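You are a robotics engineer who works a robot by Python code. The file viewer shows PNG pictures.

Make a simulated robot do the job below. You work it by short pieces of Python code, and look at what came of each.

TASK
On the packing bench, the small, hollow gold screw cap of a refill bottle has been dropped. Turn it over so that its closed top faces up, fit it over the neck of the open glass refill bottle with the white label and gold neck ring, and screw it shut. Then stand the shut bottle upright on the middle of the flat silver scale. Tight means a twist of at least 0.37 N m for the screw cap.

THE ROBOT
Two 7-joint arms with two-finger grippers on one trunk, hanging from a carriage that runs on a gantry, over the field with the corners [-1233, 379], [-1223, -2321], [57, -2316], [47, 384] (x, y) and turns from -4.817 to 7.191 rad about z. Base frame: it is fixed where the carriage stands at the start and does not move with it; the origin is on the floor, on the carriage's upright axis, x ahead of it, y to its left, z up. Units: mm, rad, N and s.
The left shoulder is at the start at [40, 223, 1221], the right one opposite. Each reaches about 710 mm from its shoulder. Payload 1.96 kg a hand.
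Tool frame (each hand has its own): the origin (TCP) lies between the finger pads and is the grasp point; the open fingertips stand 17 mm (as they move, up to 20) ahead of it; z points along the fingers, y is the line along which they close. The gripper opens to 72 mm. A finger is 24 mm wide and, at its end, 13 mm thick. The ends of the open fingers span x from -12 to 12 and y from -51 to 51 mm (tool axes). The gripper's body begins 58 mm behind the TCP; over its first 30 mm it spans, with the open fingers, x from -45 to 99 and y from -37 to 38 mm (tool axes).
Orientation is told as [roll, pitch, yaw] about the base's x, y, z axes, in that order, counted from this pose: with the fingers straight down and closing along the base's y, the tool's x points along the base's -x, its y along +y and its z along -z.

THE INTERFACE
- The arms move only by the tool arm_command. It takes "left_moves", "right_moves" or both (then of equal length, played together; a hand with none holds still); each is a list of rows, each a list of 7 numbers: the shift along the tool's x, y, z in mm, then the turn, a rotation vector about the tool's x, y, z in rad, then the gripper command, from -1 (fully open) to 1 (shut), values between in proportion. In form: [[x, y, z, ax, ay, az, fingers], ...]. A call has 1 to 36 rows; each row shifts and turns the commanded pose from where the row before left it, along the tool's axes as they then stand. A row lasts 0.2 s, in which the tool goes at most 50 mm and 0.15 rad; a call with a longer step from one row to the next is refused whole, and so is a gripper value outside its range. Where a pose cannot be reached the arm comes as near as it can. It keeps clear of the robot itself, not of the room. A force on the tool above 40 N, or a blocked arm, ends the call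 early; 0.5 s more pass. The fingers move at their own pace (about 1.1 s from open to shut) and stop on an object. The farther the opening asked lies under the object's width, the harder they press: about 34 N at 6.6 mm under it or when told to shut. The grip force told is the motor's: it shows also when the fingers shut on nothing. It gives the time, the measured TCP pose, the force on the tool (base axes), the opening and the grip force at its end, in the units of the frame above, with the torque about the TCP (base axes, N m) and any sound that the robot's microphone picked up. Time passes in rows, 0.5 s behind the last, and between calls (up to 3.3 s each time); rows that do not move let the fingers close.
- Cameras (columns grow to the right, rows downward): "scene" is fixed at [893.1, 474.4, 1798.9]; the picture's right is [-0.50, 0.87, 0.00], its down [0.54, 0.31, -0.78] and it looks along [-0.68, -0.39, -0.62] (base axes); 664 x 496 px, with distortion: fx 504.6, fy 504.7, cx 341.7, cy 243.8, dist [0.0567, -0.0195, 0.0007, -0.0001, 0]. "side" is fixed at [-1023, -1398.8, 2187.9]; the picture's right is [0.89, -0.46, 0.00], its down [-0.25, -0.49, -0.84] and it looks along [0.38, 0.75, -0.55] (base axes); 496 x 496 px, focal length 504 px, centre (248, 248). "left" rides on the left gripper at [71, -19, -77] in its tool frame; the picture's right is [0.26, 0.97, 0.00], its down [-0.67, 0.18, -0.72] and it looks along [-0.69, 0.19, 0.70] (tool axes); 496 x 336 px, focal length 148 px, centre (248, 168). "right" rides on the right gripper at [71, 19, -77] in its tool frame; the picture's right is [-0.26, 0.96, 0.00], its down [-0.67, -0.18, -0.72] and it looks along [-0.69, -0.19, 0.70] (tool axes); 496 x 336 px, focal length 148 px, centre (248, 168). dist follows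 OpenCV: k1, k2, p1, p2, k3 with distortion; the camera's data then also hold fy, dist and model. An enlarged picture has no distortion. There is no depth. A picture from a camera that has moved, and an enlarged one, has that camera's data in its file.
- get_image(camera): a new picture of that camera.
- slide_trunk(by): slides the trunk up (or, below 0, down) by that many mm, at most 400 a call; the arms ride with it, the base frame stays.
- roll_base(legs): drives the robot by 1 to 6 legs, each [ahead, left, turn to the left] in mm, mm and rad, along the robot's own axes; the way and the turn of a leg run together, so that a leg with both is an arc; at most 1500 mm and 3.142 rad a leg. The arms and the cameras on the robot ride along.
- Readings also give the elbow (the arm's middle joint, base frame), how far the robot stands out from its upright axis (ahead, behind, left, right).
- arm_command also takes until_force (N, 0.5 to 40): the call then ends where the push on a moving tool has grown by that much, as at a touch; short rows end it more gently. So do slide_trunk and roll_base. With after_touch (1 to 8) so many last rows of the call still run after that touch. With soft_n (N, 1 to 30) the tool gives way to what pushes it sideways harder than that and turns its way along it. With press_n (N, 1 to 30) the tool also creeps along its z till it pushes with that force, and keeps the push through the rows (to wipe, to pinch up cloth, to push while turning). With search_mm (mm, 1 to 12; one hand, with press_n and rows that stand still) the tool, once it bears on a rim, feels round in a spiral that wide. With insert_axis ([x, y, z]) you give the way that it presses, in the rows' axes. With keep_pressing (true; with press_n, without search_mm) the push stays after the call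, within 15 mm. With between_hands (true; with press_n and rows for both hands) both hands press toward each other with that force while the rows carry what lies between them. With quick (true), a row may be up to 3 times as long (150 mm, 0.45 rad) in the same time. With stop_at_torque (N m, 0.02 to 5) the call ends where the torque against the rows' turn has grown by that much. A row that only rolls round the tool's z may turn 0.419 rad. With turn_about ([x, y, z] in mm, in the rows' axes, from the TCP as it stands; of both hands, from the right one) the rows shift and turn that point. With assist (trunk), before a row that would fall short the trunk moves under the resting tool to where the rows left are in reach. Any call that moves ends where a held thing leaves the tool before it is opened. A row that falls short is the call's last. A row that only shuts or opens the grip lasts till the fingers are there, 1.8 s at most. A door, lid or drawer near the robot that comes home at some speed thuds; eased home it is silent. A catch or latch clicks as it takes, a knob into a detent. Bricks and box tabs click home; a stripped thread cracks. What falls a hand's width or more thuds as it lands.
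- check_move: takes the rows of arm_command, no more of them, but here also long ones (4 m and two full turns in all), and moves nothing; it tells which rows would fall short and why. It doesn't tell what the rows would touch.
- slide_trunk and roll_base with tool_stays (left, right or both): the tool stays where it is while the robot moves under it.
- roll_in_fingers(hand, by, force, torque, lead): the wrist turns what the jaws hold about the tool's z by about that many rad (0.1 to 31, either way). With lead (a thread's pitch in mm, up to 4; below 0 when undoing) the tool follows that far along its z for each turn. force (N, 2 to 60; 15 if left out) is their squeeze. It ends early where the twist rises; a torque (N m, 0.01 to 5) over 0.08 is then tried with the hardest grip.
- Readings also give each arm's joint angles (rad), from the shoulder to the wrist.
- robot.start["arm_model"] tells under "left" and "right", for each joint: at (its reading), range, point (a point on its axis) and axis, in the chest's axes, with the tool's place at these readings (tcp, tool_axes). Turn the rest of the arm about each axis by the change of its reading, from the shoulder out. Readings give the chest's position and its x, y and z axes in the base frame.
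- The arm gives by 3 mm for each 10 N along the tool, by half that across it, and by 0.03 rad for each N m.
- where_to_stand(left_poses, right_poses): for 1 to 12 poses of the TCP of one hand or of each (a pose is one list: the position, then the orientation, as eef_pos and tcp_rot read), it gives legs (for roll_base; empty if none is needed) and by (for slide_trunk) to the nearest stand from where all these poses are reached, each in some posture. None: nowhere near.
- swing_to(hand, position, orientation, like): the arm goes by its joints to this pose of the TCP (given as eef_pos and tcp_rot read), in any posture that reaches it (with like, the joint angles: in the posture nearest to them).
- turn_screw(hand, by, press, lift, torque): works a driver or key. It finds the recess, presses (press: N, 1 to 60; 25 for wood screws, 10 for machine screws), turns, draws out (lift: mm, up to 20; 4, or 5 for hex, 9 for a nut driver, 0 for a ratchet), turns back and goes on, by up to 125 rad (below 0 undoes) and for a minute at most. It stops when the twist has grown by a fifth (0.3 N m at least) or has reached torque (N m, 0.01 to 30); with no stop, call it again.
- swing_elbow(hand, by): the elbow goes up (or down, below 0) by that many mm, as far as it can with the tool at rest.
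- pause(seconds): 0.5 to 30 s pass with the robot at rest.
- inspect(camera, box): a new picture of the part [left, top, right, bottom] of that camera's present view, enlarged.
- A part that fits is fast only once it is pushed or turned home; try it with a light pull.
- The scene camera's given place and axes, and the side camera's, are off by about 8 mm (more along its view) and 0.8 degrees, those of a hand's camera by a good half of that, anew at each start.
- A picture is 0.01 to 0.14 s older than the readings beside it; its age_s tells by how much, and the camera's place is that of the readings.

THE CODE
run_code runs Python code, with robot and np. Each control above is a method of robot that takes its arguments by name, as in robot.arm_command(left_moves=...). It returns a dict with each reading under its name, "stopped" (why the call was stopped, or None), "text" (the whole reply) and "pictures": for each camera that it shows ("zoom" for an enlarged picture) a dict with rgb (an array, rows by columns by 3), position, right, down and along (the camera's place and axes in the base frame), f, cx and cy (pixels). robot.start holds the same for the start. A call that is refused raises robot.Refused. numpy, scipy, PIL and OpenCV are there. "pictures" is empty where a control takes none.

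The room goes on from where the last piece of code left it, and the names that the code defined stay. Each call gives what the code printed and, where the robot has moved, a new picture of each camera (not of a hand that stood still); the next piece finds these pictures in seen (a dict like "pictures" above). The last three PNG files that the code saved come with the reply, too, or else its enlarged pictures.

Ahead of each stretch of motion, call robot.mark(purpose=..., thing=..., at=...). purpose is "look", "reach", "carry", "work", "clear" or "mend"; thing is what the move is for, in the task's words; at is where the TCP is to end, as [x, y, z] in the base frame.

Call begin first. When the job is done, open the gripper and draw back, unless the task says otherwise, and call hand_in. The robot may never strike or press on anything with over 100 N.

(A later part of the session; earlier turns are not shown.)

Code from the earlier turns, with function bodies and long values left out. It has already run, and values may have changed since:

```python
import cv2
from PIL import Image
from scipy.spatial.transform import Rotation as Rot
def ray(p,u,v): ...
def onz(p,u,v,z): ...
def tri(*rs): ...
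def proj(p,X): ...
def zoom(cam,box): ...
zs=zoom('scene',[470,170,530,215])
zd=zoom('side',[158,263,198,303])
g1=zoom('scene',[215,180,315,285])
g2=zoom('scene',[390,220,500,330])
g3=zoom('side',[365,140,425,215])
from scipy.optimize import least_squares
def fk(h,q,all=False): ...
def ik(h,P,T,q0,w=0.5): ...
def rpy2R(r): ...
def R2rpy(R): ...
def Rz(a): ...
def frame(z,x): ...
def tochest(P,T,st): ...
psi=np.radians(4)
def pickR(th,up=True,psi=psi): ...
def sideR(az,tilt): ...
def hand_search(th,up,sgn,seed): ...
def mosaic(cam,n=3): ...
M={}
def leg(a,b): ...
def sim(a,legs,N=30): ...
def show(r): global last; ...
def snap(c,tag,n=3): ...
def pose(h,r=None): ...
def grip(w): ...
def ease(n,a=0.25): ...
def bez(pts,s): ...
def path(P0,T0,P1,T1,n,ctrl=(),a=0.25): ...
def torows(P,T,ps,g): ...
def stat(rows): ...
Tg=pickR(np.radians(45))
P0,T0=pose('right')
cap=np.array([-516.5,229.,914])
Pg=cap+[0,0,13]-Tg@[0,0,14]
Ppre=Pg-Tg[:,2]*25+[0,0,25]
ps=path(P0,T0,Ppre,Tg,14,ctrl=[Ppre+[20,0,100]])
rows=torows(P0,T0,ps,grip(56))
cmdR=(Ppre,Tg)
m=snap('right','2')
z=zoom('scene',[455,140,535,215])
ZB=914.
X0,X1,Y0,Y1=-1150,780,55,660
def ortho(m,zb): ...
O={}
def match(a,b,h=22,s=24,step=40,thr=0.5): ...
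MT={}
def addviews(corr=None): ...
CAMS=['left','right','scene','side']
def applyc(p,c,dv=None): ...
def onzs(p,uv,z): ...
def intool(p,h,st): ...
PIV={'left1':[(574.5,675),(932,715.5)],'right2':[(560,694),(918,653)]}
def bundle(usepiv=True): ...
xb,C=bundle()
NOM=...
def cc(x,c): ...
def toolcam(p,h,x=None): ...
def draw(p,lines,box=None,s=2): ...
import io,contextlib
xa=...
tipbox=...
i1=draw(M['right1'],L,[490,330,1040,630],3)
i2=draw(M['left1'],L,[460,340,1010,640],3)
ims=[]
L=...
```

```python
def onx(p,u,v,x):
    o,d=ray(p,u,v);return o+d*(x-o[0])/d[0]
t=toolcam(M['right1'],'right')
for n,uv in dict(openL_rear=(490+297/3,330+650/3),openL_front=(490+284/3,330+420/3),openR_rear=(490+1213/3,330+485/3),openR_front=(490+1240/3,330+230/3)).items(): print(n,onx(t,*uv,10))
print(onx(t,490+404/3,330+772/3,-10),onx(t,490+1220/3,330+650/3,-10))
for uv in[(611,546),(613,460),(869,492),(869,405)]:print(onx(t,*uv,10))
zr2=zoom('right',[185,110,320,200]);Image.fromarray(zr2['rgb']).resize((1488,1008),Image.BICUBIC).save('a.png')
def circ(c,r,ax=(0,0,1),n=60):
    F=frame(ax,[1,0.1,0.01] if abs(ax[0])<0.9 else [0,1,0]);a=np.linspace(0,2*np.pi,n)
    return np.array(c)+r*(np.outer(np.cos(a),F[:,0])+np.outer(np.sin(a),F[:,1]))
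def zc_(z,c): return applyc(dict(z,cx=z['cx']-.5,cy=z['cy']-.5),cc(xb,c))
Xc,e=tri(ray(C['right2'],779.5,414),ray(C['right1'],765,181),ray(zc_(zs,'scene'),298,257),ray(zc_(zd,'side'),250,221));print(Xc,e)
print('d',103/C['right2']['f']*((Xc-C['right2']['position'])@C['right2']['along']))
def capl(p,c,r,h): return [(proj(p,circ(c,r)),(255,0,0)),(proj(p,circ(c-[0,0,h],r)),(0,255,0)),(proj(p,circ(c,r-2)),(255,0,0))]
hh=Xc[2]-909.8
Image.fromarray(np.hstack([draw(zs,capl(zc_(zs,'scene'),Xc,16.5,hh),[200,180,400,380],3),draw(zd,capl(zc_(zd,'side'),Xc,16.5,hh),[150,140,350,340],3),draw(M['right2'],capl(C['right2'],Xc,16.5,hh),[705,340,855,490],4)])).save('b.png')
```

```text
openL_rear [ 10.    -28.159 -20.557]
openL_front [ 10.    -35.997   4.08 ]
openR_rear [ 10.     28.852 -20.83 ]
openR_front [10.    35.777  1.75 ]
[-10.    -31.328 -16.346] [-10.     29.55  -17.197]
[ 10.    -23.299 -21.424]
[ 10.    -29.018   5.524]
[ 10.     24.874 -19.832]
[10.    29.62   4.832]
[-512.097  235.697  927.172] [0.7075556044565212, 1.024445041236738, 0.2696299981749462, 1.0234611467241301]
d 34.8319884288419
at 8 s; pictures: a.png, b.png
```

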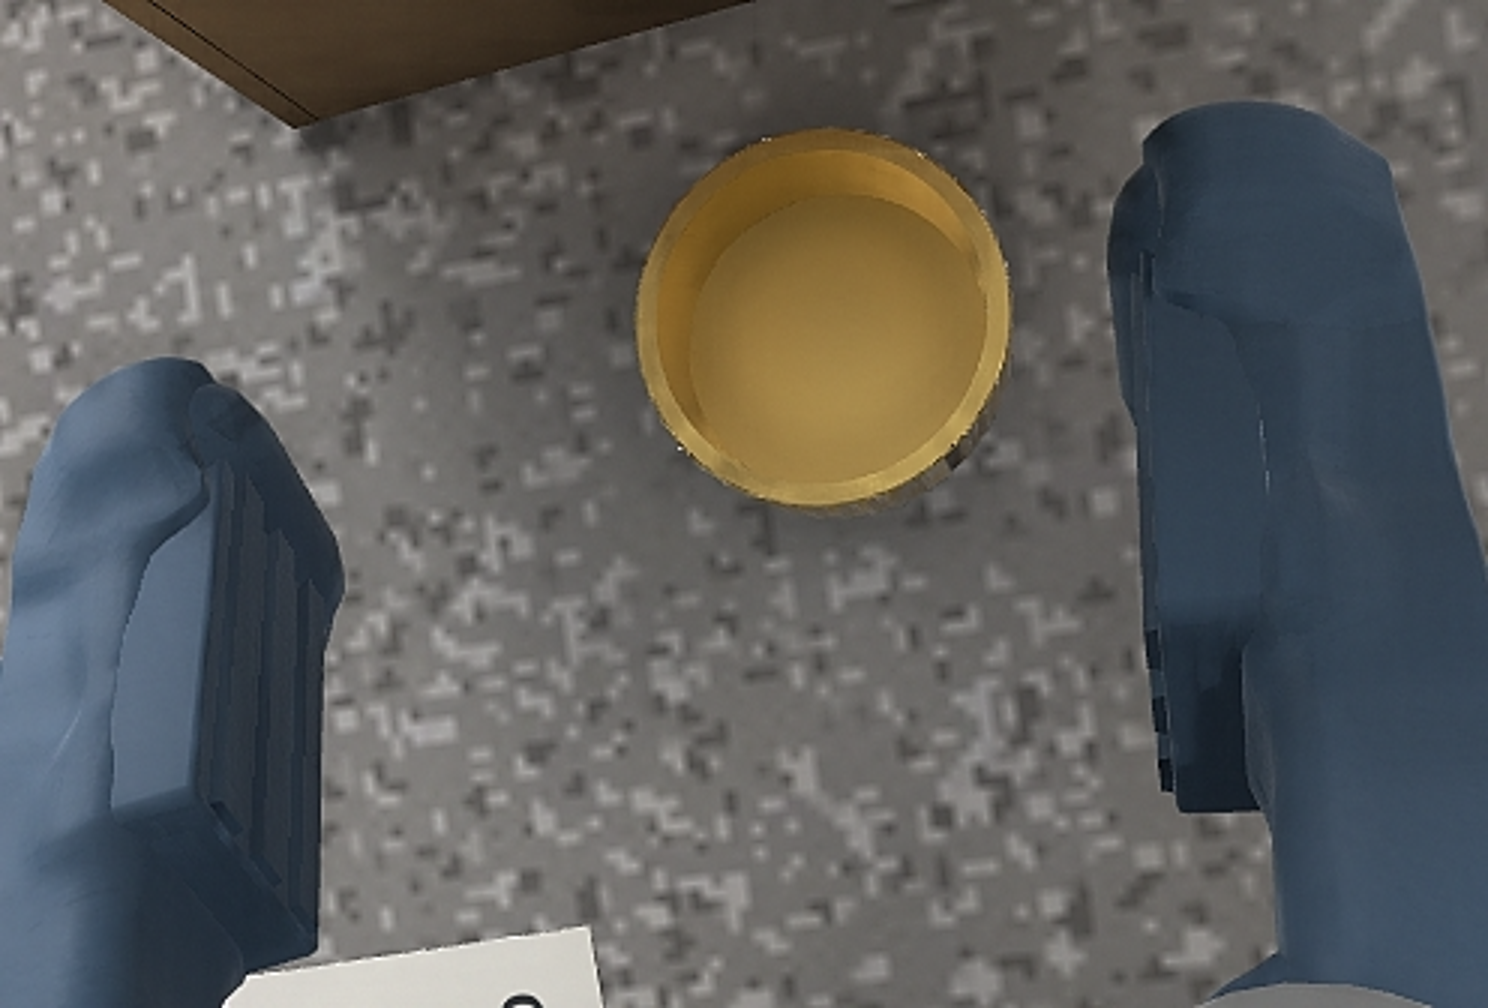

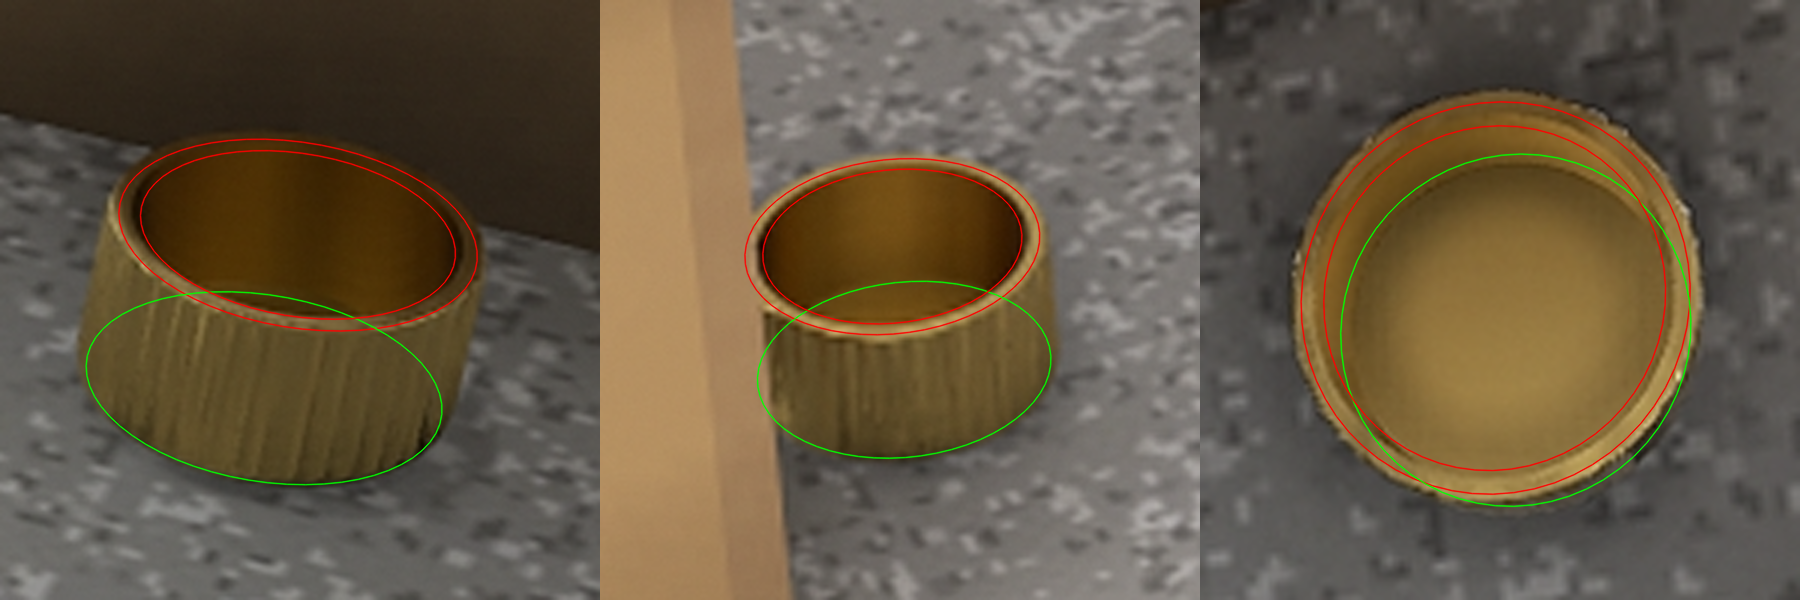

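```python
ZB=909.8
cap=np.array([-512.1,235.6,ZB])
Pg=cap+Rz(psi)@[6,0,23.8]
P0,T0=cmdR
ps=path(P0,T0,Pg,Tg,6,ctrl=[Pg+[6,0.5,20]])
rows=torows(P0,T0,ps,grip(50))+[[0,0,0,0,0,0,grip(27)]]
robot.mark(purpose='reach',thing='gold screw cap',at=Pg.tolist())
show(robot.arm_command(right_moves=rows));cmdR=(Pg,Tg);print(Pg)
zr3=zoom('right',[185,95,320,185]);Image.fromarray(zr3['rgb']).resize((1488,1008),Image.BICUBIC).save('a.png')
```

```text
clock: 10.7
left_eef_pos: [-814.6, 273.9, 1194.1]
left_tcp_rot: [0.0, 0.0, 1.194]
left_wrist_force: [0.4, -0.6, -0.8]
left_torque: [-0.04, 0.03, -0.03]
left_grip_width: 72.0
left_finger_force: 0.1
left_joint angles: [2.96, -0.304, -0.766, 2.114, -0.674, -1.0, -0.161]
left_elbow: [-735.4, 41.3, 1464.4]
right_eef_pos: [-506.4, 237.3, 932.7]
right_tcp_rot: [0.0, 0.787, 0.067]
right_wrist_force: [0.3, -0.3, -0.6]
right_torque: [-0.02, 0.01, 0.01]
right_grip_width: 33.7
right_finger_force: 29.1
right_joint angles: [1.59, 0.274, 1.025, 1.421, 0.412, -0.639, 0.965]
right_elbow: [-258.6, 62.6, 1212.9]
right joints allow a turn about the tool's z of: [2.618, -5.061]
trunk travel left (down, up): [-704.0, 136.0]
robot x, y, heading: [-618.9, -112.4, 1.197]
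stands out: [473.0, 94.0, 374.0, 343.0]
chest position: [-622.2, -113.9, 1221.6]
chest axes: [[0.3663, 0.9305, 0.0], [-0.9305, 0.3663, 0.0], [0.0, 0.0, 1.0]]
[-506.115  236.019  933.6  ]
at 11 s; pictures: scene, right, side, a.png
```

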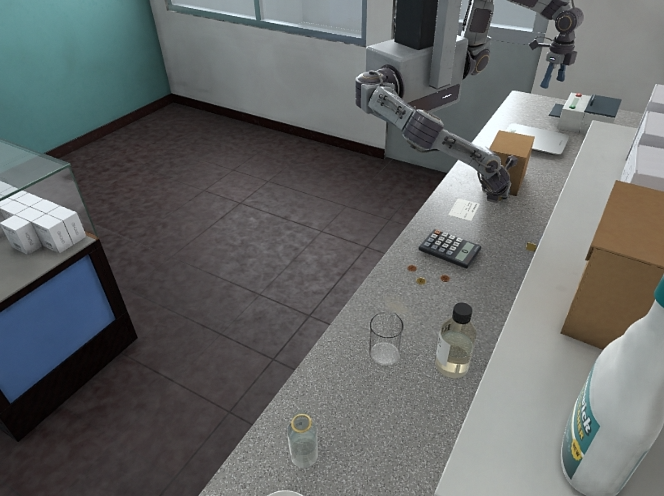

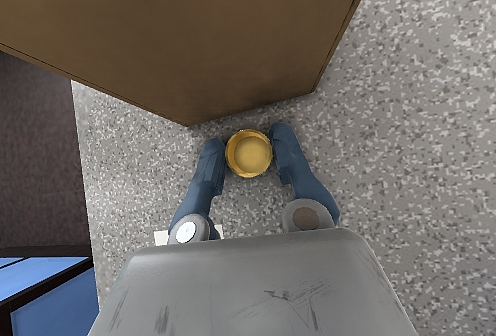

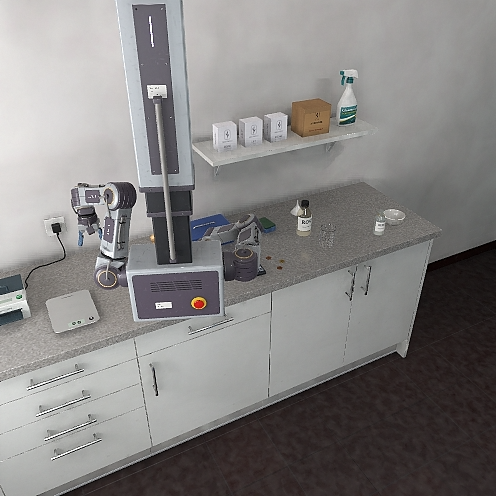

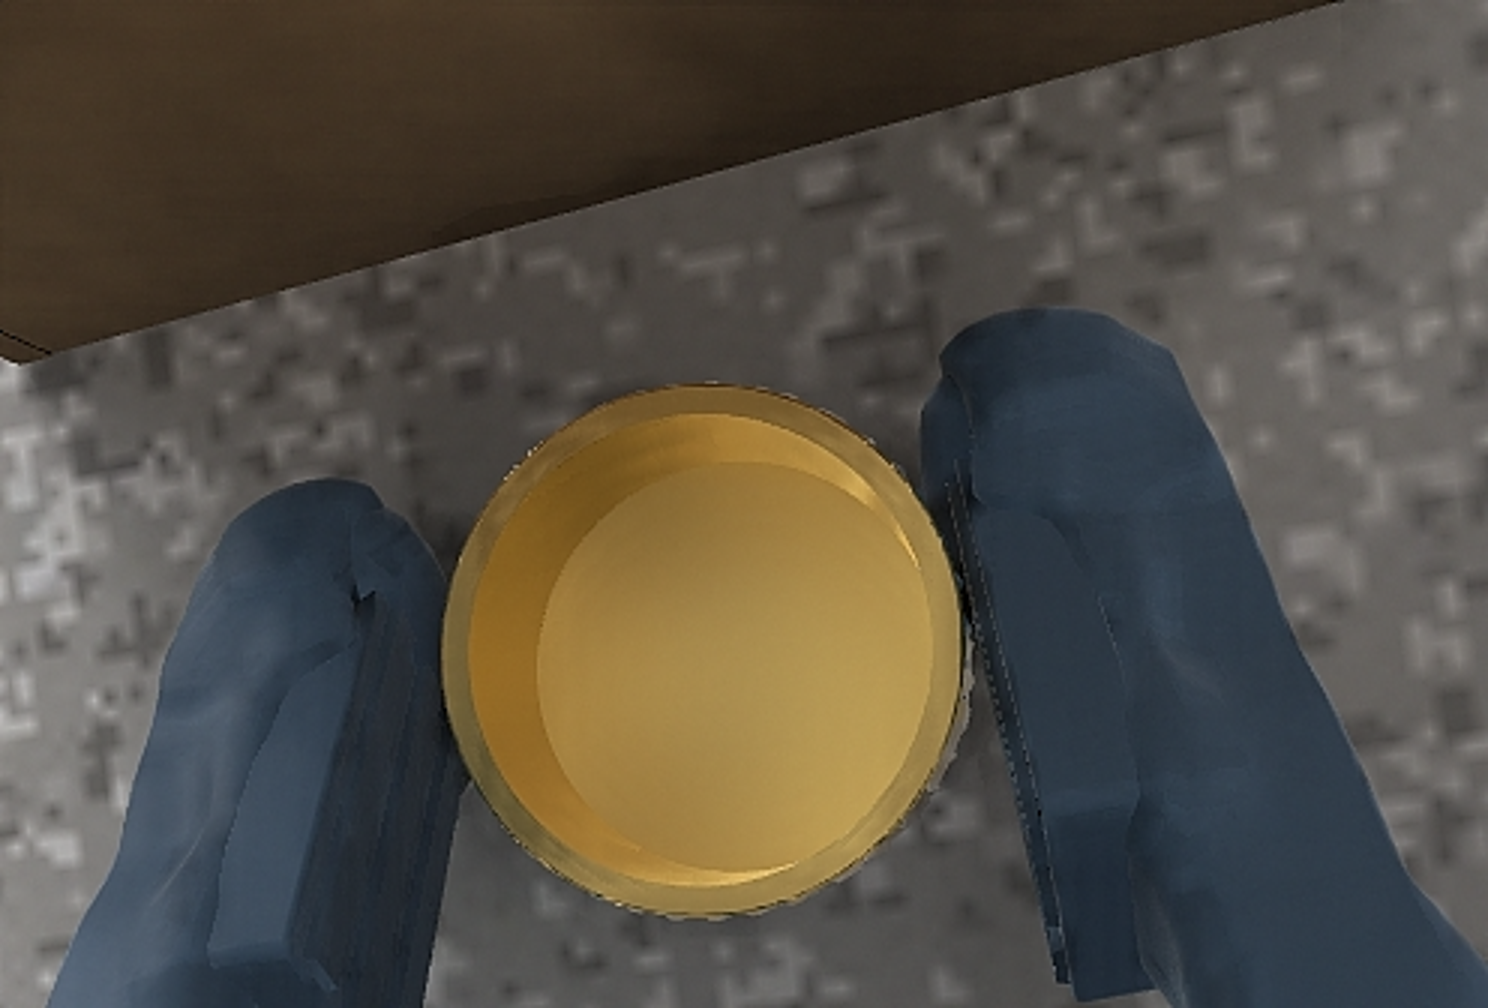

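```python
snap('right','3')
def chest(r=None):
    r=r or last;return np.array(r['chest position']),np.array(r['chest axes']).T
cp,cR=chest();cR=Rz(np.arctan2(cR[1,0],cR[0,0]))
el=np.radians(8)
TA=cR@frame([0.05,np.cos(el),np.sin(el)],[0,0,-1]);PA=cp+cR@[415,55,-30]
cA=np.array([.7071,0,-.7071]);rimA=np.array([-0.5,0,8.8])
TB=TA@frame(cA,[0,1,0]);PB=PA+TA@rimA-TB[:,2]*22;PBpre=PB-TB[:,2]*38
print(PA,PBpre,cR.T@TB)
n=24
P0,T0=cmdR
# turning starts once the cap is off the bench
S=ease(n,0.2);rv=Rot.from_matrix(T0.T@TA).as_rotvec();print(rv,np.linalg.norm(rv))
Sp=np.r_[ease(18,0.25),np.ones(n-18)];Sr=np.r_[np.zeros(2),ease(n+2,0.14)];Sp=np.r_[Sp,np.ones(4)];n=28
psR=[(bez([P0,P0+[25,0,120],PA+[20,-10,-60],PA],a_),T0@Rot.from_rotvec(rv*b_).as_matrix()) for a_,b_ in zip(Sp,Sr)]
rowsR=torows(P0,T0,psR,grip(27))
PL,TL=pose('left');psL=[(PL,TL)]*10+path(PL,TL,PBpre,TB,n-10,ctrl=[PBpre-TB[:,2]*50])
rowsL=torows(PL,TL,psL,[-1]*12+[grip(54)]*(n-12))
print(stat(rowsR),stat(rowsL))
q=np.array(last['right_joint angles']);st=(cp[0],cp[1],np.arctan2(cR[1,0],cR[0,0]),cp[2])
for (p,t),(pl,tl) in list(zip(psR,psL))[::2]:
    q,e,m_=ik('right',*tochest(p,t,st),q);print(p,'cam',p+t@[99,19,-80],q,round(e,1),pl)
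print(robot.check_move(right_moves=rowsR,left_moves=rowsL)['text'])
```

```text
[-521.363  292.403 1191.6  ] [-562.135  310.879 1241.23 ] [[-0.999  0.04  -0.03 ]
 [ 0.05   0.798 -0.601]
 [-0.    -0.602 -0.799]]
[-1.295 -0.696 -2.599] 2.985838106886726
(28, np.float64(23.2), np.float64(0.133)) (28, np.float64(29.6), np.float64(0.048))
[-505.324  236.035  937.456] cam [-520.051  254.051 1064.028] [ 1.604  0.287  1.025  1.441  0.418 -0.637  0.966] 0.0 [-814.6  273.9 1194.1]
[-501.122  236.806  960.592] cam [-516.445  252.05  1087.457] [ 1.663  0.321  1.042  1.497  0.436 -0.639  0.977] 0.0 [-814.6  273.9 1194.1]
[-496.013  241.227 1002.804] cam [-514.798  237.956 1130.077] [ 1.783  0.381  1.064  1.615  0.443 -0.586  0.933] 0.0 [-814.6  273.9 1194.1]
[-494.558  249.786 1046.321] cam [-517.254  214.414 1167.958] [ 1.907  0.436  1.079  1.735  0.423 -0.479  0.816] 0.0 [-814.6  273.9 1194.1]
[-496.903  260.573 1085.469] cam [-520.578  194.489 1193.331] [ 2.003  0.47   1.094  1.814  0.388 -0.376  0.678] 0.0 [-814.6  273.9 1194.1]
[-502.175  271.997 1120.708] cam [-523.688  179.601 1207.668] [ 2.072  0.492  1.106  1.864  0.338 -0.275  0.521] 0.0 [-809.783  274.955 1195.957]
[-509.497  282.465 1152.5  ] cam [-525.86   170.013 1212.905] [ 2.114  0.505  1.114  1.897  0.267 -0.177  0.343] 0.0 [-781.104  281.143 1206.757]
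[-516.866  289.565 1177.748] cam [-525.454  164.729 1207.82 ] [ 2.128  0.521  1.112  1.926  0.171 -0.081  0.13 ] 0.0 [-730.052  291.672 1224.649]
[-520.739  292.079 1189.72 ] cam [-519.476  163.405 1187.821] [ 2.099  0.547  1.09   1.958  0.035  0.004 -0.14 ] 0.0 [-680.024  301.13  1239.825]
[-521.363  292.403 1191.6  ] cam [-508.87   168.709 1158.349] [ 2.032  0.572  1.053  1.969 -0.138  0.042 -0.461] 0.0 [-638.589  307.9   1249.48 ]
[-521.363  292.403 1191.6  ] cam [-497.051  182.153 1129.827] [ 1.952  0.58   1.019  1.943 -0.32   0.007 -0.782] 0.0 [-605.747  311.981 1253.613]
[-521.363  292.403 1191.6  ] cam [-485.477  203.114 1106.15 ] [ 1.874  0.565  0.991  1.877 -0.487 -0.091 -1.064] 0.0 [-581.498  313.375 1252.226]
[-521.363  292.403 1191.6  ] cam [-475.27   229.201 1089.41 ] [ 1.808  0.531  0.973  1.78  -0.628 -0.225 -1.289] 0.0 [-567.376  312.398 1246.517]
[-521.363  292.403 1191.6  ] cam [-470.264  245.586 1083.16 ] [ 1.774  0.506  0.967  1.713 -0.699 -0.309 -1.393] 0.0 [-562.727  311.131 1242.048]
every row is in reach
at 11 s; pictures: scene, side, 130_zoom.png, 131_zoom.png, 132_zoom.png
```

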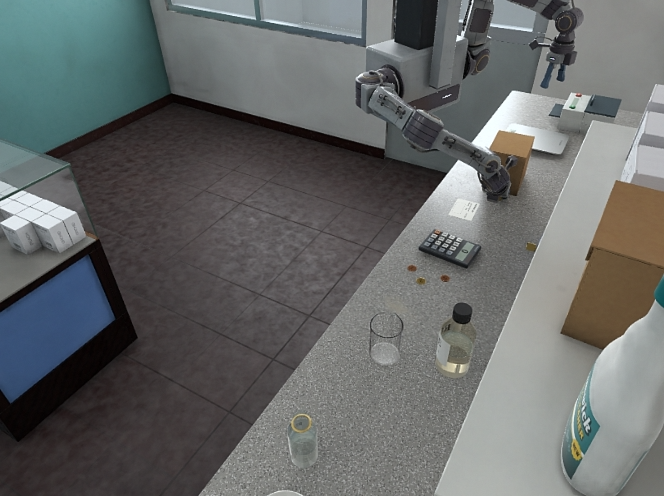

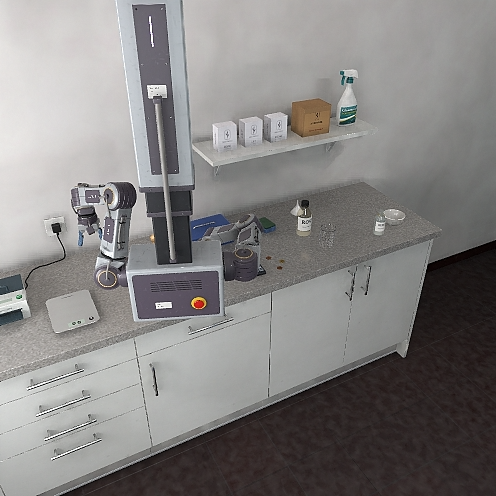

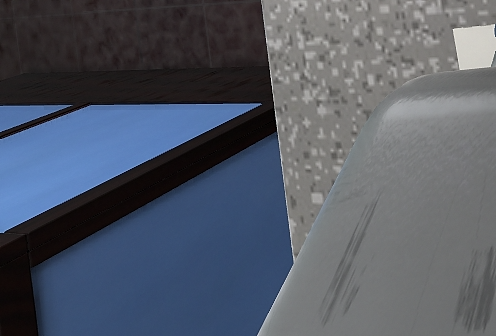

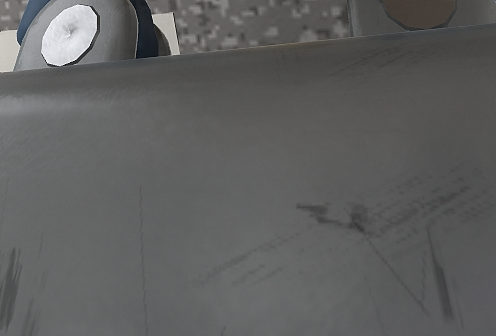

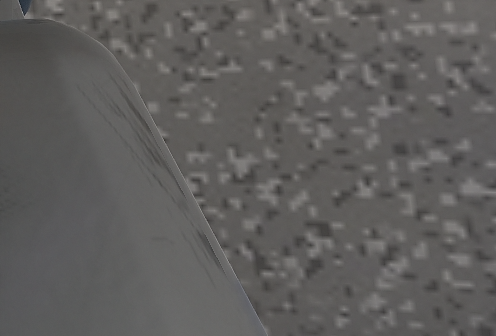

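```python
n=27
Sp=ease(n,0.18);Sr=np.r_[np.zeros(2),ease(n-2,0.13)]
psR=[(bez([P0,P0+[25,0,120],PA+[20,-10,-50],PA],a_),T0@Rot.from_rotvec(rv*b_).as_matrix()) for a_,b_ in zip(Sp,Sr)]
rowsR=torows(P0,T0,psR,grip(27))
psL=[(PL,TL)]*9+path(PL,TL,PBpre,TB,n-9,ctrl=[PBpre-TB[:,2]*40])
rowsL=torows(PL,TL,psL,[-1]*12+[grip(54)]*(n-12))
print(stat(rowsR),stat(rowsL),min((p+t@[99,19,-80])[2] for p,t in psR[8:]))
ck=robot.check_move(right_moves=rowsR,left_moves=rowsL)['text'];print(ck)
if 'every row' in ck:
    robot.mark(purpose='carry',thing='gold screw cap',at=PA.tolist())
    show(robot.arm_command(right_moves=rowsR,left_moves=rowsL));cmdR=(PA,TA);cmdL=(PBpre,TB)
    print(PA,R2rpy(TA),PBpre,R2rpy(TB))
    zr4=zoom('right',[170,70,330,190]);zl4=zoom('left',[160,70,330,190])
    Image.fromarray(zr4['rgb']).resize((992,672),Image.BICUBIC).save('a.png');Image.fromarray(zl4['rgb']).resize((992,672),Image.BICUBIC).save('b.png')
```

```text
(27, np.float64(15.2), np.float64(0.137)) (27, np.float64(29.8), np.float64(0.048)) 1082.326122520514
every row is in reach
clock: 16.6
left_eef_pos: [-562.5, 311.2, 1243.1]
left_tcp_rot: [-0.643, -0.002, 1.15]
left_wrist_force: [0.2, 0.6, 1.4]
left_torque: [0.04, 0.0, 0.01]
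left_grip_width: 53.9
left_finger_force: 0.0
left_joint angles: [2.662, 0.201, 0.098, 1.492, -0.902, -1.025, 0.773]
left_elbow: [-806.9, 154.5, 1435.1]
right_eef_pos: [-522.0, 293.9, 1191.4]
right_tcp_rot: [-3.138, -1.429, -0.433]
right_wrist_force: [0.3, 1.2, -0.2]
right_torque: [-0.01, 0.0, -0.02]
right_grip_width: 33.7
right_finger_force: 29.2
right_joint angles: [1.756, 0.503, 0.988, 1.698, -0.693, -0.325, -1.415]
right_elbow: [-215.2, 23.6, 1252.5]
left joints allow a turn about the tool's z of: [4.014, -3.491]
right joints allow a turn about the tool's z of: [5.061, -1.92]
trunk travel left (down, up): [-704.0, 136.0]
robot x, y, heading: [-618.9, -112.4, 1.197]
stands out: [471.0, 94.0, 325.0, 400.0]
chest position: [-622.2, -113.9, 1221.8]
chest axes: [[0.3663, 0.9305, 0.0], [-0.9305, 0.3663, 0.0], [0.0, 0.0, 1.0]]
[-521.363  292.403 1191.6  ] [ 3.142 -1.431 -0.425] [-562.135  310.879 1241.23 ] [-0.646  0.     1.145]
at 17 s; pictures: scene, right, left, side, a.png, b.png
```

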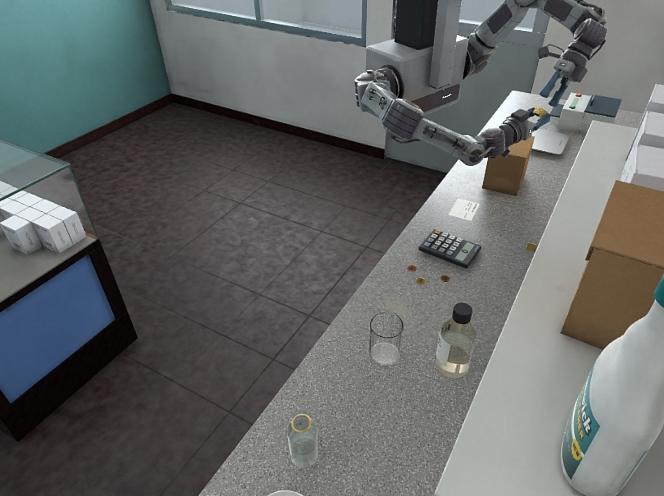

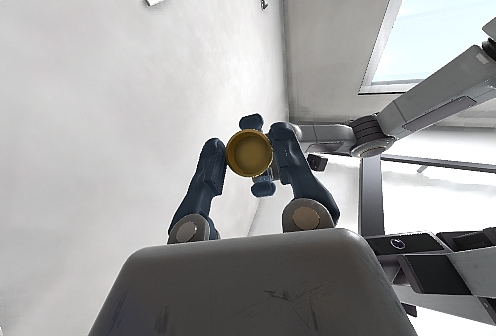

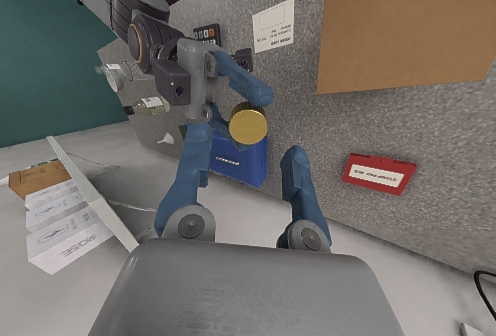

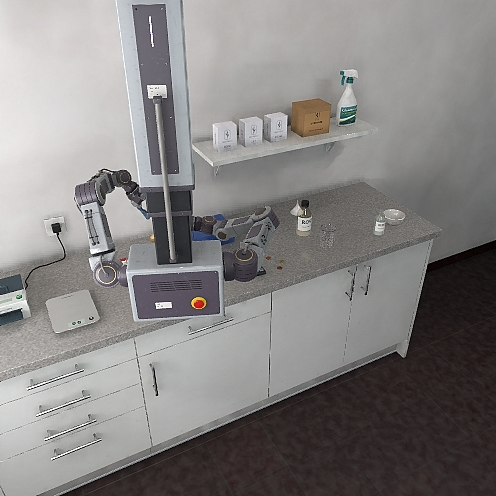

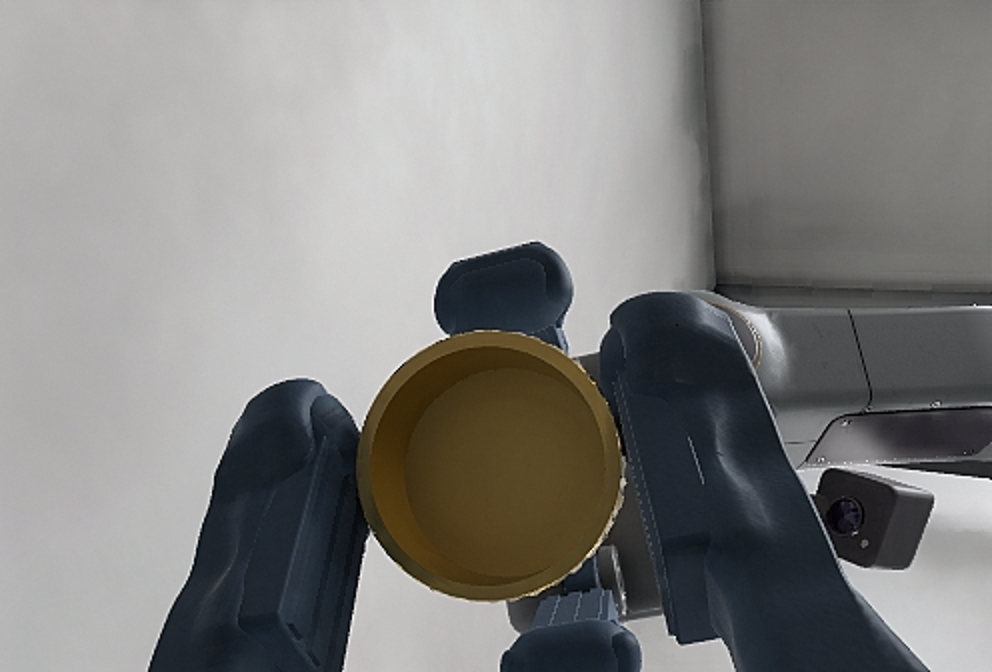

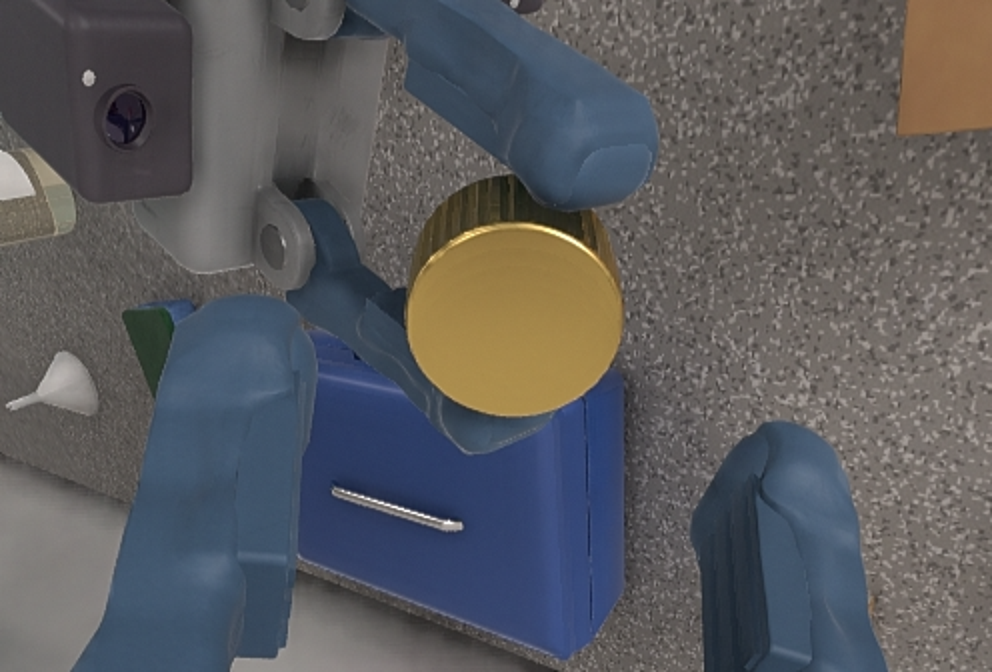

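```python
snap('left','4')
corr=lambda m: applyc(m,cc(xb,m['cam']))
with contextlib.redirect_stdout(io.StringIO()): addviews(corr)
xb,C=bundle()
def half(z): return dict(z,cx=z['cx']-.5,cy=z['cy']-.5)
from scipy.ndimage import map_coordinates
def edgefit(p,circles,x0,iters=4,w=(8,5,3,3),prior=None):
    """circles(x)->list of Nx3 point arrays; snaps their projections to colour edges"""
    im=cv2.GaussianBlur(cv2.cvtColor(np.ascontiguousarray(p['rgb']),cv2.COLOR_RGB2LAB).astype(np.float32),(0,0),0.8)*[1,2,3]
    x=np.array(x0,float)
    for it in range(iters):
        E=[];N=[]
        for c in circles(x):
            uv=proj(p,c);tg=np.gradient(uv,axis=0);nn=np.c_[tg[:,1],-tg[:,0]];nn/=np.linalg.norm(nn,axis=1)[:,None]
            s=np.arange(-w[it],w[it]+.01,.25);pts=uv[:,None]+nn[:,None]*s[None,:,None]
            v=np.stack([map_coordinates(im[...,k],[pts[...,1],pts[...,0]],order=3,mode='nearest') for k in range(3)],-1)
            g=np.linalg.norm(np.gradient(v,axis=1),axis=2);E.append(uv+nn*s[g.argmax(1)][:,None]);N.append(nn)
        E=np.vstack(E);N=np.vstack(N)
        f=lambda x:np.r_[((proj(p,np.vstack(circles(x)))-E)*N).sum(1),prior(x) if prior else []]
        r=least_squares(f,x,loss='cauchy',f_scale=0.4);x=r.x
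    return x,np.median(abs(r.fun))
tr=toolcam(half(zr4),'right');tl=toolcam(half(zl4),'left')
def axA(x): return Rot.from_rotvec([x[3]*.707,x[4],x[3]*.707]).apply(cA)
cirA=lambda x:[circ(x[:3],17.3,axA(x)),circ(x[:3],x[5],axA(x)),circ(x[:3]-x[6]*axA(x),x[5],axA(x))]
xA,e=edgefit(tr,cirA,[-.5,0,8.8,0,0,15.3,15.5],w=(4,3,2,2));print('A',xA,e,axA(xA))
PAm,TAm=pose('right');PBm,TBm=pose('left')
top=TBm.T@(PAm+TAm@(xA[:3]-17.2*axA(xA))-PBm);print('top in B by kinematics',top,TBm.T@TAm@axA(xA))
axB=lambda x:np.array([x[3],x[4],1])/np.linalg.norm([x[3],x[4],1])
def arc(c,r,ax,a0,a1,n=40):
    F=frame(ax,[1,0,0]);a=np.radians(np.linspace(a0,a1,n));return np.array(c)+r*(np.outer(np.cos(a),F[:,0])+np.outer(np.sin(a),F[:,1]))
cirB=lambda x:[arc(x[:3]+.4*axB(x),17.1,axB(x),60,270,60),arc(x[:3]+17.2*axB(x),17.3,axB(x),-85,-20,15)]
xB,e=edgefit(tl,cirB,[*top,0,0],prior=lambda x:np.repeat(x[3:]*30,10));print('B',xB,e)
Image.fromarray(np.hstack([draw(zr4,[(proj(tr,c),(255,0,0)) for c in cirA(xA)],[160,140,330,320],4),draw(zl4,[(proj(tl,c),(255,0,0)) for c in cirB(xB)]+[(proj(tl,c),(0,255,0)) for c in cirB(np.r_[top,0,0])],[170,60,340,240],4)])).save('a.png')
```

```text
cost 444.77863726607495 4841 zb,piv [909.982  12.113  23.97  -50.794] [0.694 1.035 0.378 0.629]
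left [-0.752 -0.262  6.075  0.004  0.002 -0.005] [0.313 0.506 0.658 0.001 0.001 0.001]
right [ 0.244  1.7    4.945  0.002 -0.002  0.   ] [0.317 0.451 0.65  0.001 0.001 0.001]
scene [ 9.812 -5.532 -7.309 -0.006 -0.003  0.004] [0.878 0.687 1.031 0.    0.001 0.   ]
side [  3.682  -4.569 -10.407   0.      0.      0.002] [1.067 0.575 1.234 0.    0.001 0.   ]
  left0 [-0.942 -0.271 -0.122  0.     0.     0.   ]
  right0 [ 0.526 -0.302  0.422  0.     0.001  0.001]
  left1 [ 0.534 -0.766 -0.178  0.    -0.    -0.   ]
  right1 [ 0.559  1.053  0.325  0.001 -0.002  0.   ]
  right2 [-0.458 -0.115 -0.135 -0.     0.    -0.   ]
  right3 [-0.139 -0.174 -0.042  0.     0.    -0.001]
  left4 [-0.062  0.557 -0.401 -0.001  0.     0.   ]
A [ 0.466 -0.118  7.167 -0.     0.011 15.304 16.064] 0.2450646618922304 [ 0.699 -0.    -0.715]
top in B by kinematics [-0.94   1.364 45.847] [ 0.006 -0.012  1.   ]
B [ 0.402 -0.227 43.992 -0.001 -0.001] 0.016214710511553675
at 17 s; pictures: a.png
```

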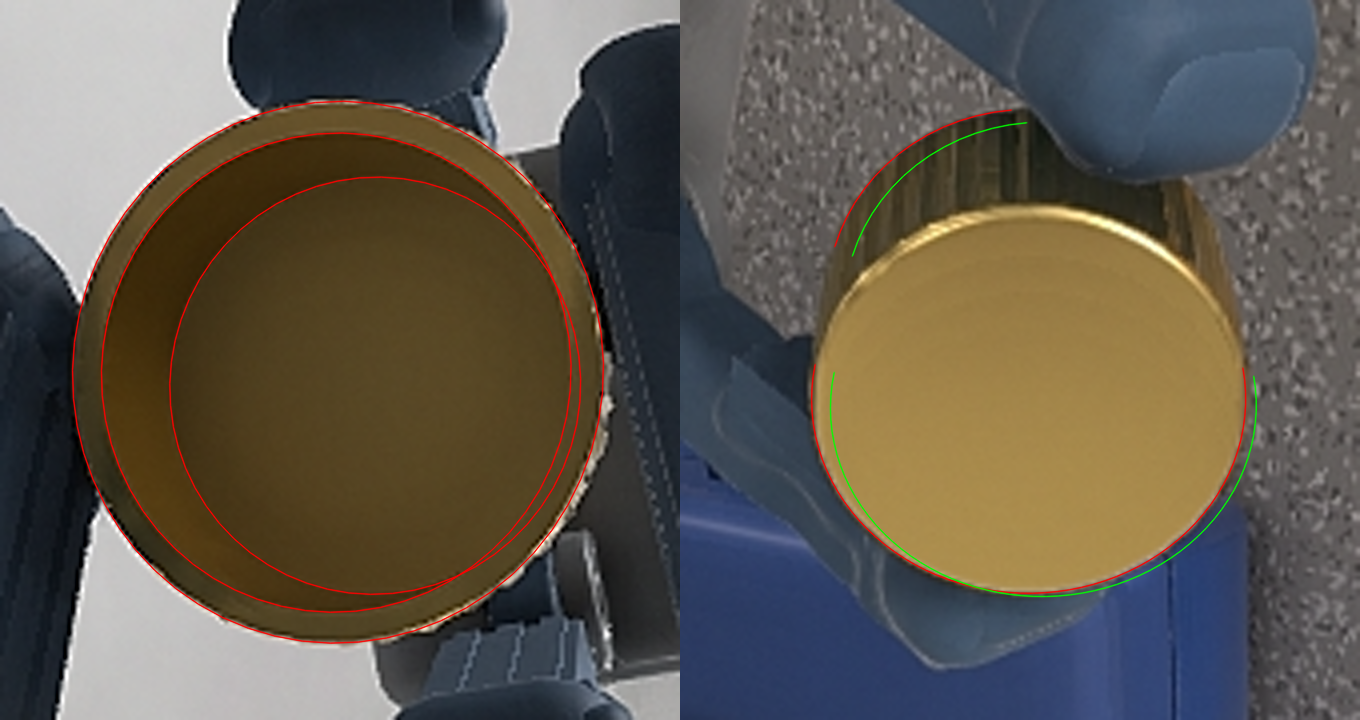

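```python
PB=PBpre+TB@[0.1,0,39.7]
rowsL=torows(PBpre,TB,path(PBpre,TB,PB,TB,5),grip(46))
robot.mark(purpose='reach',thing='gold screw cap',at=PB.tolist())
show(robot.arm_command(left_moves=rowsL));cmdL=(PB,TB)
zr5=zoom('right',[180,95,320,200]);zl5=zoom('left',[180,110,320,205])
tl=toolcam(half(zl5),'left')
cirB=lambda x:[arc(x[:3]+.4*axB(x),17.1,axB(x),120,235,40),arc(x[:3]+17.2*axB(x),17.3,axB(x),-65,35,40)]
xB,e=edgefit(tl,cirB,[0,0,4.8,0,0],prior=lambda x:np.repeat(x[3:]*30,10));print('B',xB,e)
Image.fromarray(zr5['rgb']).resize((992,672),Image.BICUBIC).save('a.png');Image.fromarray(draw(zl5,[(proj(tl,c),(255,0,0)) for c in cirB(xB)])).save('b.png')
```

```text
clock: 17.9
left_eef_pos: [-540.2, 300.4, 1210.2]
left_tcp_rot: [-0.643, -0.001, 1.15]
left_wrist_force: [-0.6, -0.2, 0.7]
left_torque: [0.02, -0.04, 0.0]
left_grip_width: 46.2
left_finger_force: 0.1
left_joint angles: [2.634, 0.115, 0.086, 1.567, -0.871, -0.892, 0.716]
left_elbow: [-784.3, 152.6, 1433.4]
right_eef_pos: [-522.1, 293.9, 1191.5]
right_tcp_rot: [3.14, -1.429, -0.425]
right_wrist_force: [-0.2, 1.0, 0.2]
right_torque: [-0.03, -0.03, 0.02]
right_grip_width: 33.7
right_finger_force: 29.0
right_joint angles: [1.758, 0.503, 0.988, 1.7, -0.691, -0.323, -1.414]
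right_elbow: [-215.2, 23.6, 1252.5]
left joints allow a turn about the tool's z of: [4.014, -3.491]
trunk travel left (down, up): [-704.0, 136.0]
robot x, y, heading: [-618.9, -112.4, 1.197]
stands out: [470.0, 94.0, 300.0, 400.0]
chest position: [-622.2, -113.9, 1221.8]
chest axes: [[0.3663, 0.9305, 0.0], [-0.9305, 0.3663, 0.0], [0.0, 0.0, 1.0]]
B [ 0.068  0.222  3.651 -0.002  0.   ] 0.05270068521434809
at 18 s; pictures: scene, left, side, a.png, b.png
```

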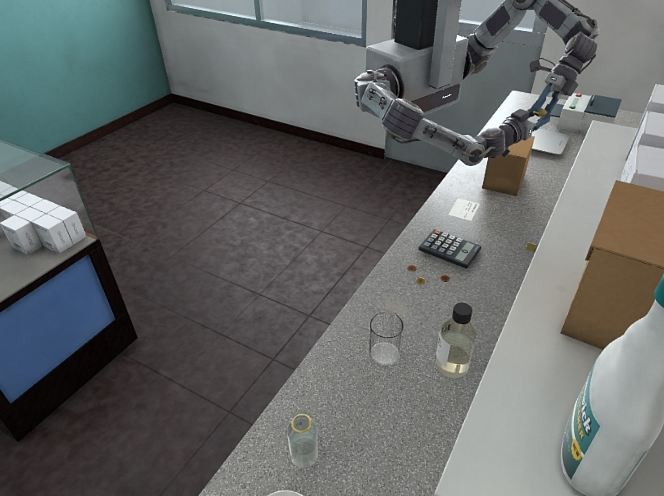

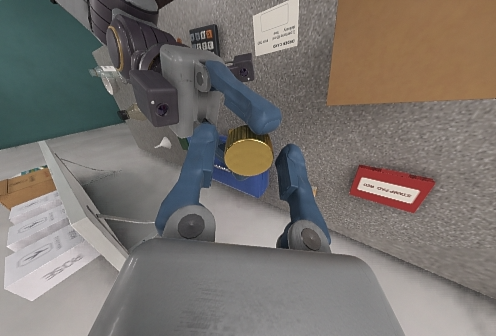

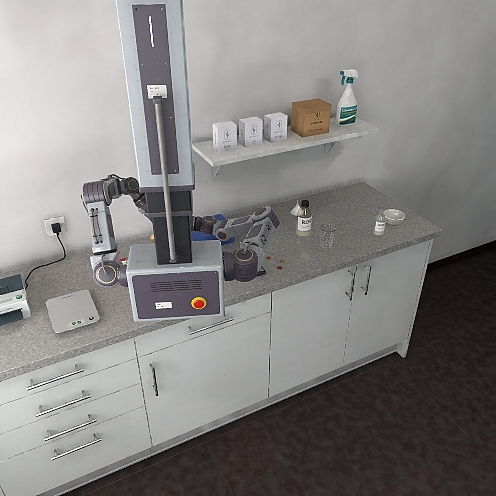

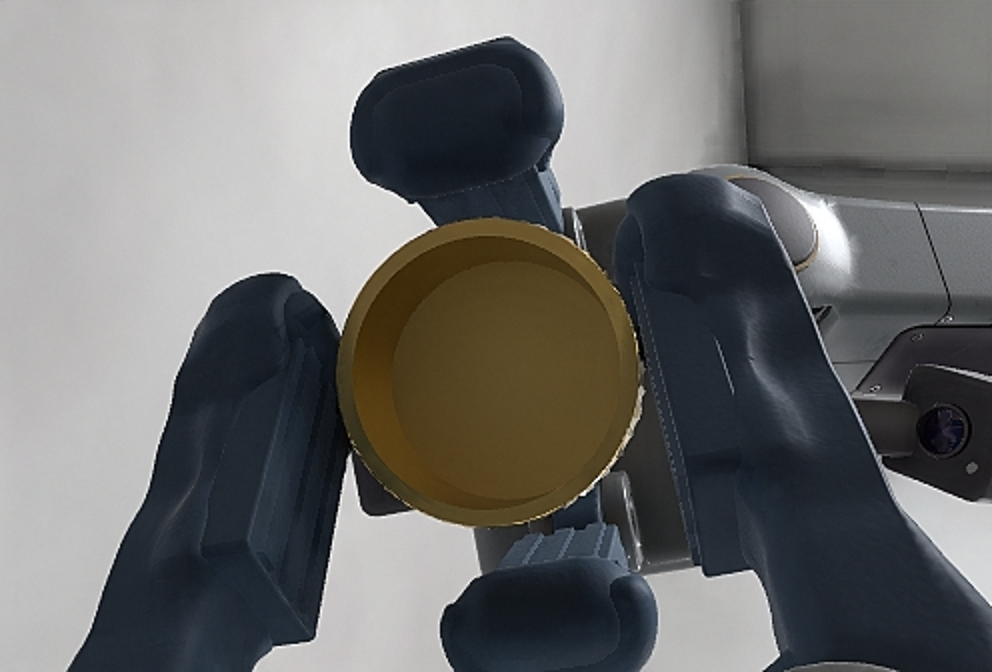

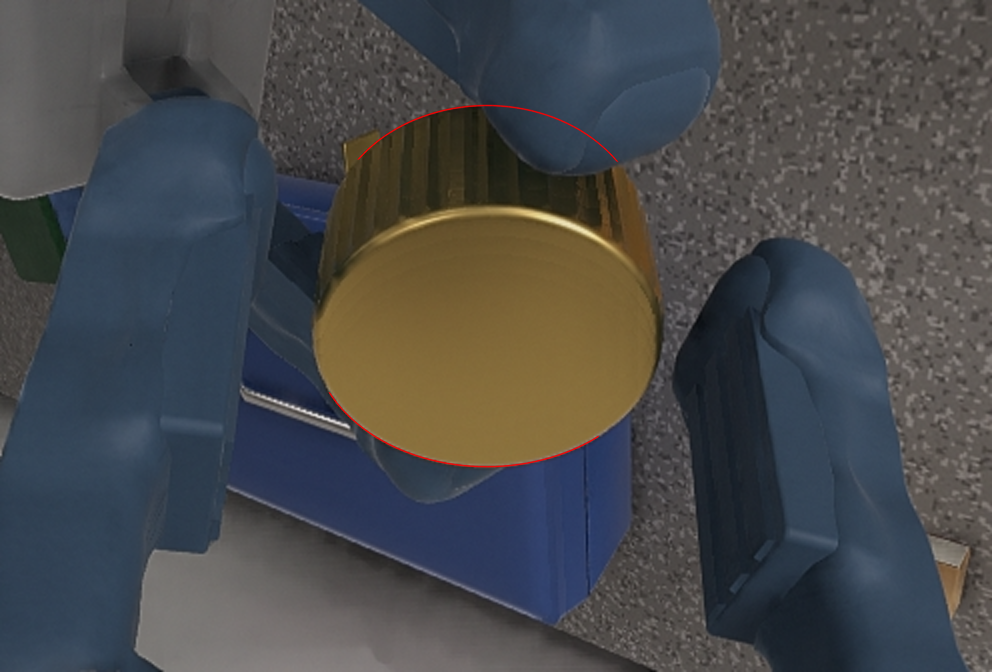

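```python
PB=PB+TB@[-0.9,0.3,0.3]
robot.mark(purpose='reach',thing='gold screw cap',at=PB.tolist())
show(robot.arm_command(left_moves=[[-0.9,0.3,0.3,0,0,0,grip(42)],[0,0,0,0,0,0,grip(27)]]));cmdL=(PB,TB)
zr5=zoom('right',[180,100,320,205]);Image.fromarray(zr5['rgb']).resize((992,672),Image.BICUBIC).save('a.png')
```

```text
clock: 19.6
left_eef_pos: [-540.8, 300.5, 1210.5]
left_tcp_rot: [-0.648, -0.002, 1.149]
left_wrist_force: [1.2, -0.9, 2.6]
left_torque: [0.01, -0.02, 0.03]
left_grip_width: 34.5
left_finger_force: 33.6
left_joint angles: [2.632, 0.117, 0.086, 1.566, -0.871, -0.892, 0.714]
left_elbow: [-785.2, 152.3, 1434.8]
right_eef_pos: [-522.7, 293.6, 1191.4]
right_tcp_rot: [3.14, -1.431, -0.422]
right_wrist_force: [-2.7, 0.7, -2.8]
right_torque: [-0.01, -0.02, 0.0]
right_grip_width: 33.7
right_finger_force: 29.6
right_joint angles: [1.758, 0.501, 0.988, 1.698, -0.689, -0.323, -1.415]
right_elbow: [-215.2, 23.6, 1252.5]
left joints allow a turn about the tool's z of: [4.014, -3.491]
trunk travel left (down, up): [-704.0, 136.0]
robot x, y, heading: [-618.9, -112.4, 1.197]
stands out: [470.0, 94.0, 301.0, 400.0]
chest position: [-622.2, -113.9, 1221.8]
chest axes: [[0.3663, 0.9305, 0.0], [-0.9305, 0.3663, 0.0], [0.0, 0.0, 1.0]]
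at 20 s; pictures: scene, left, side, a.png
```

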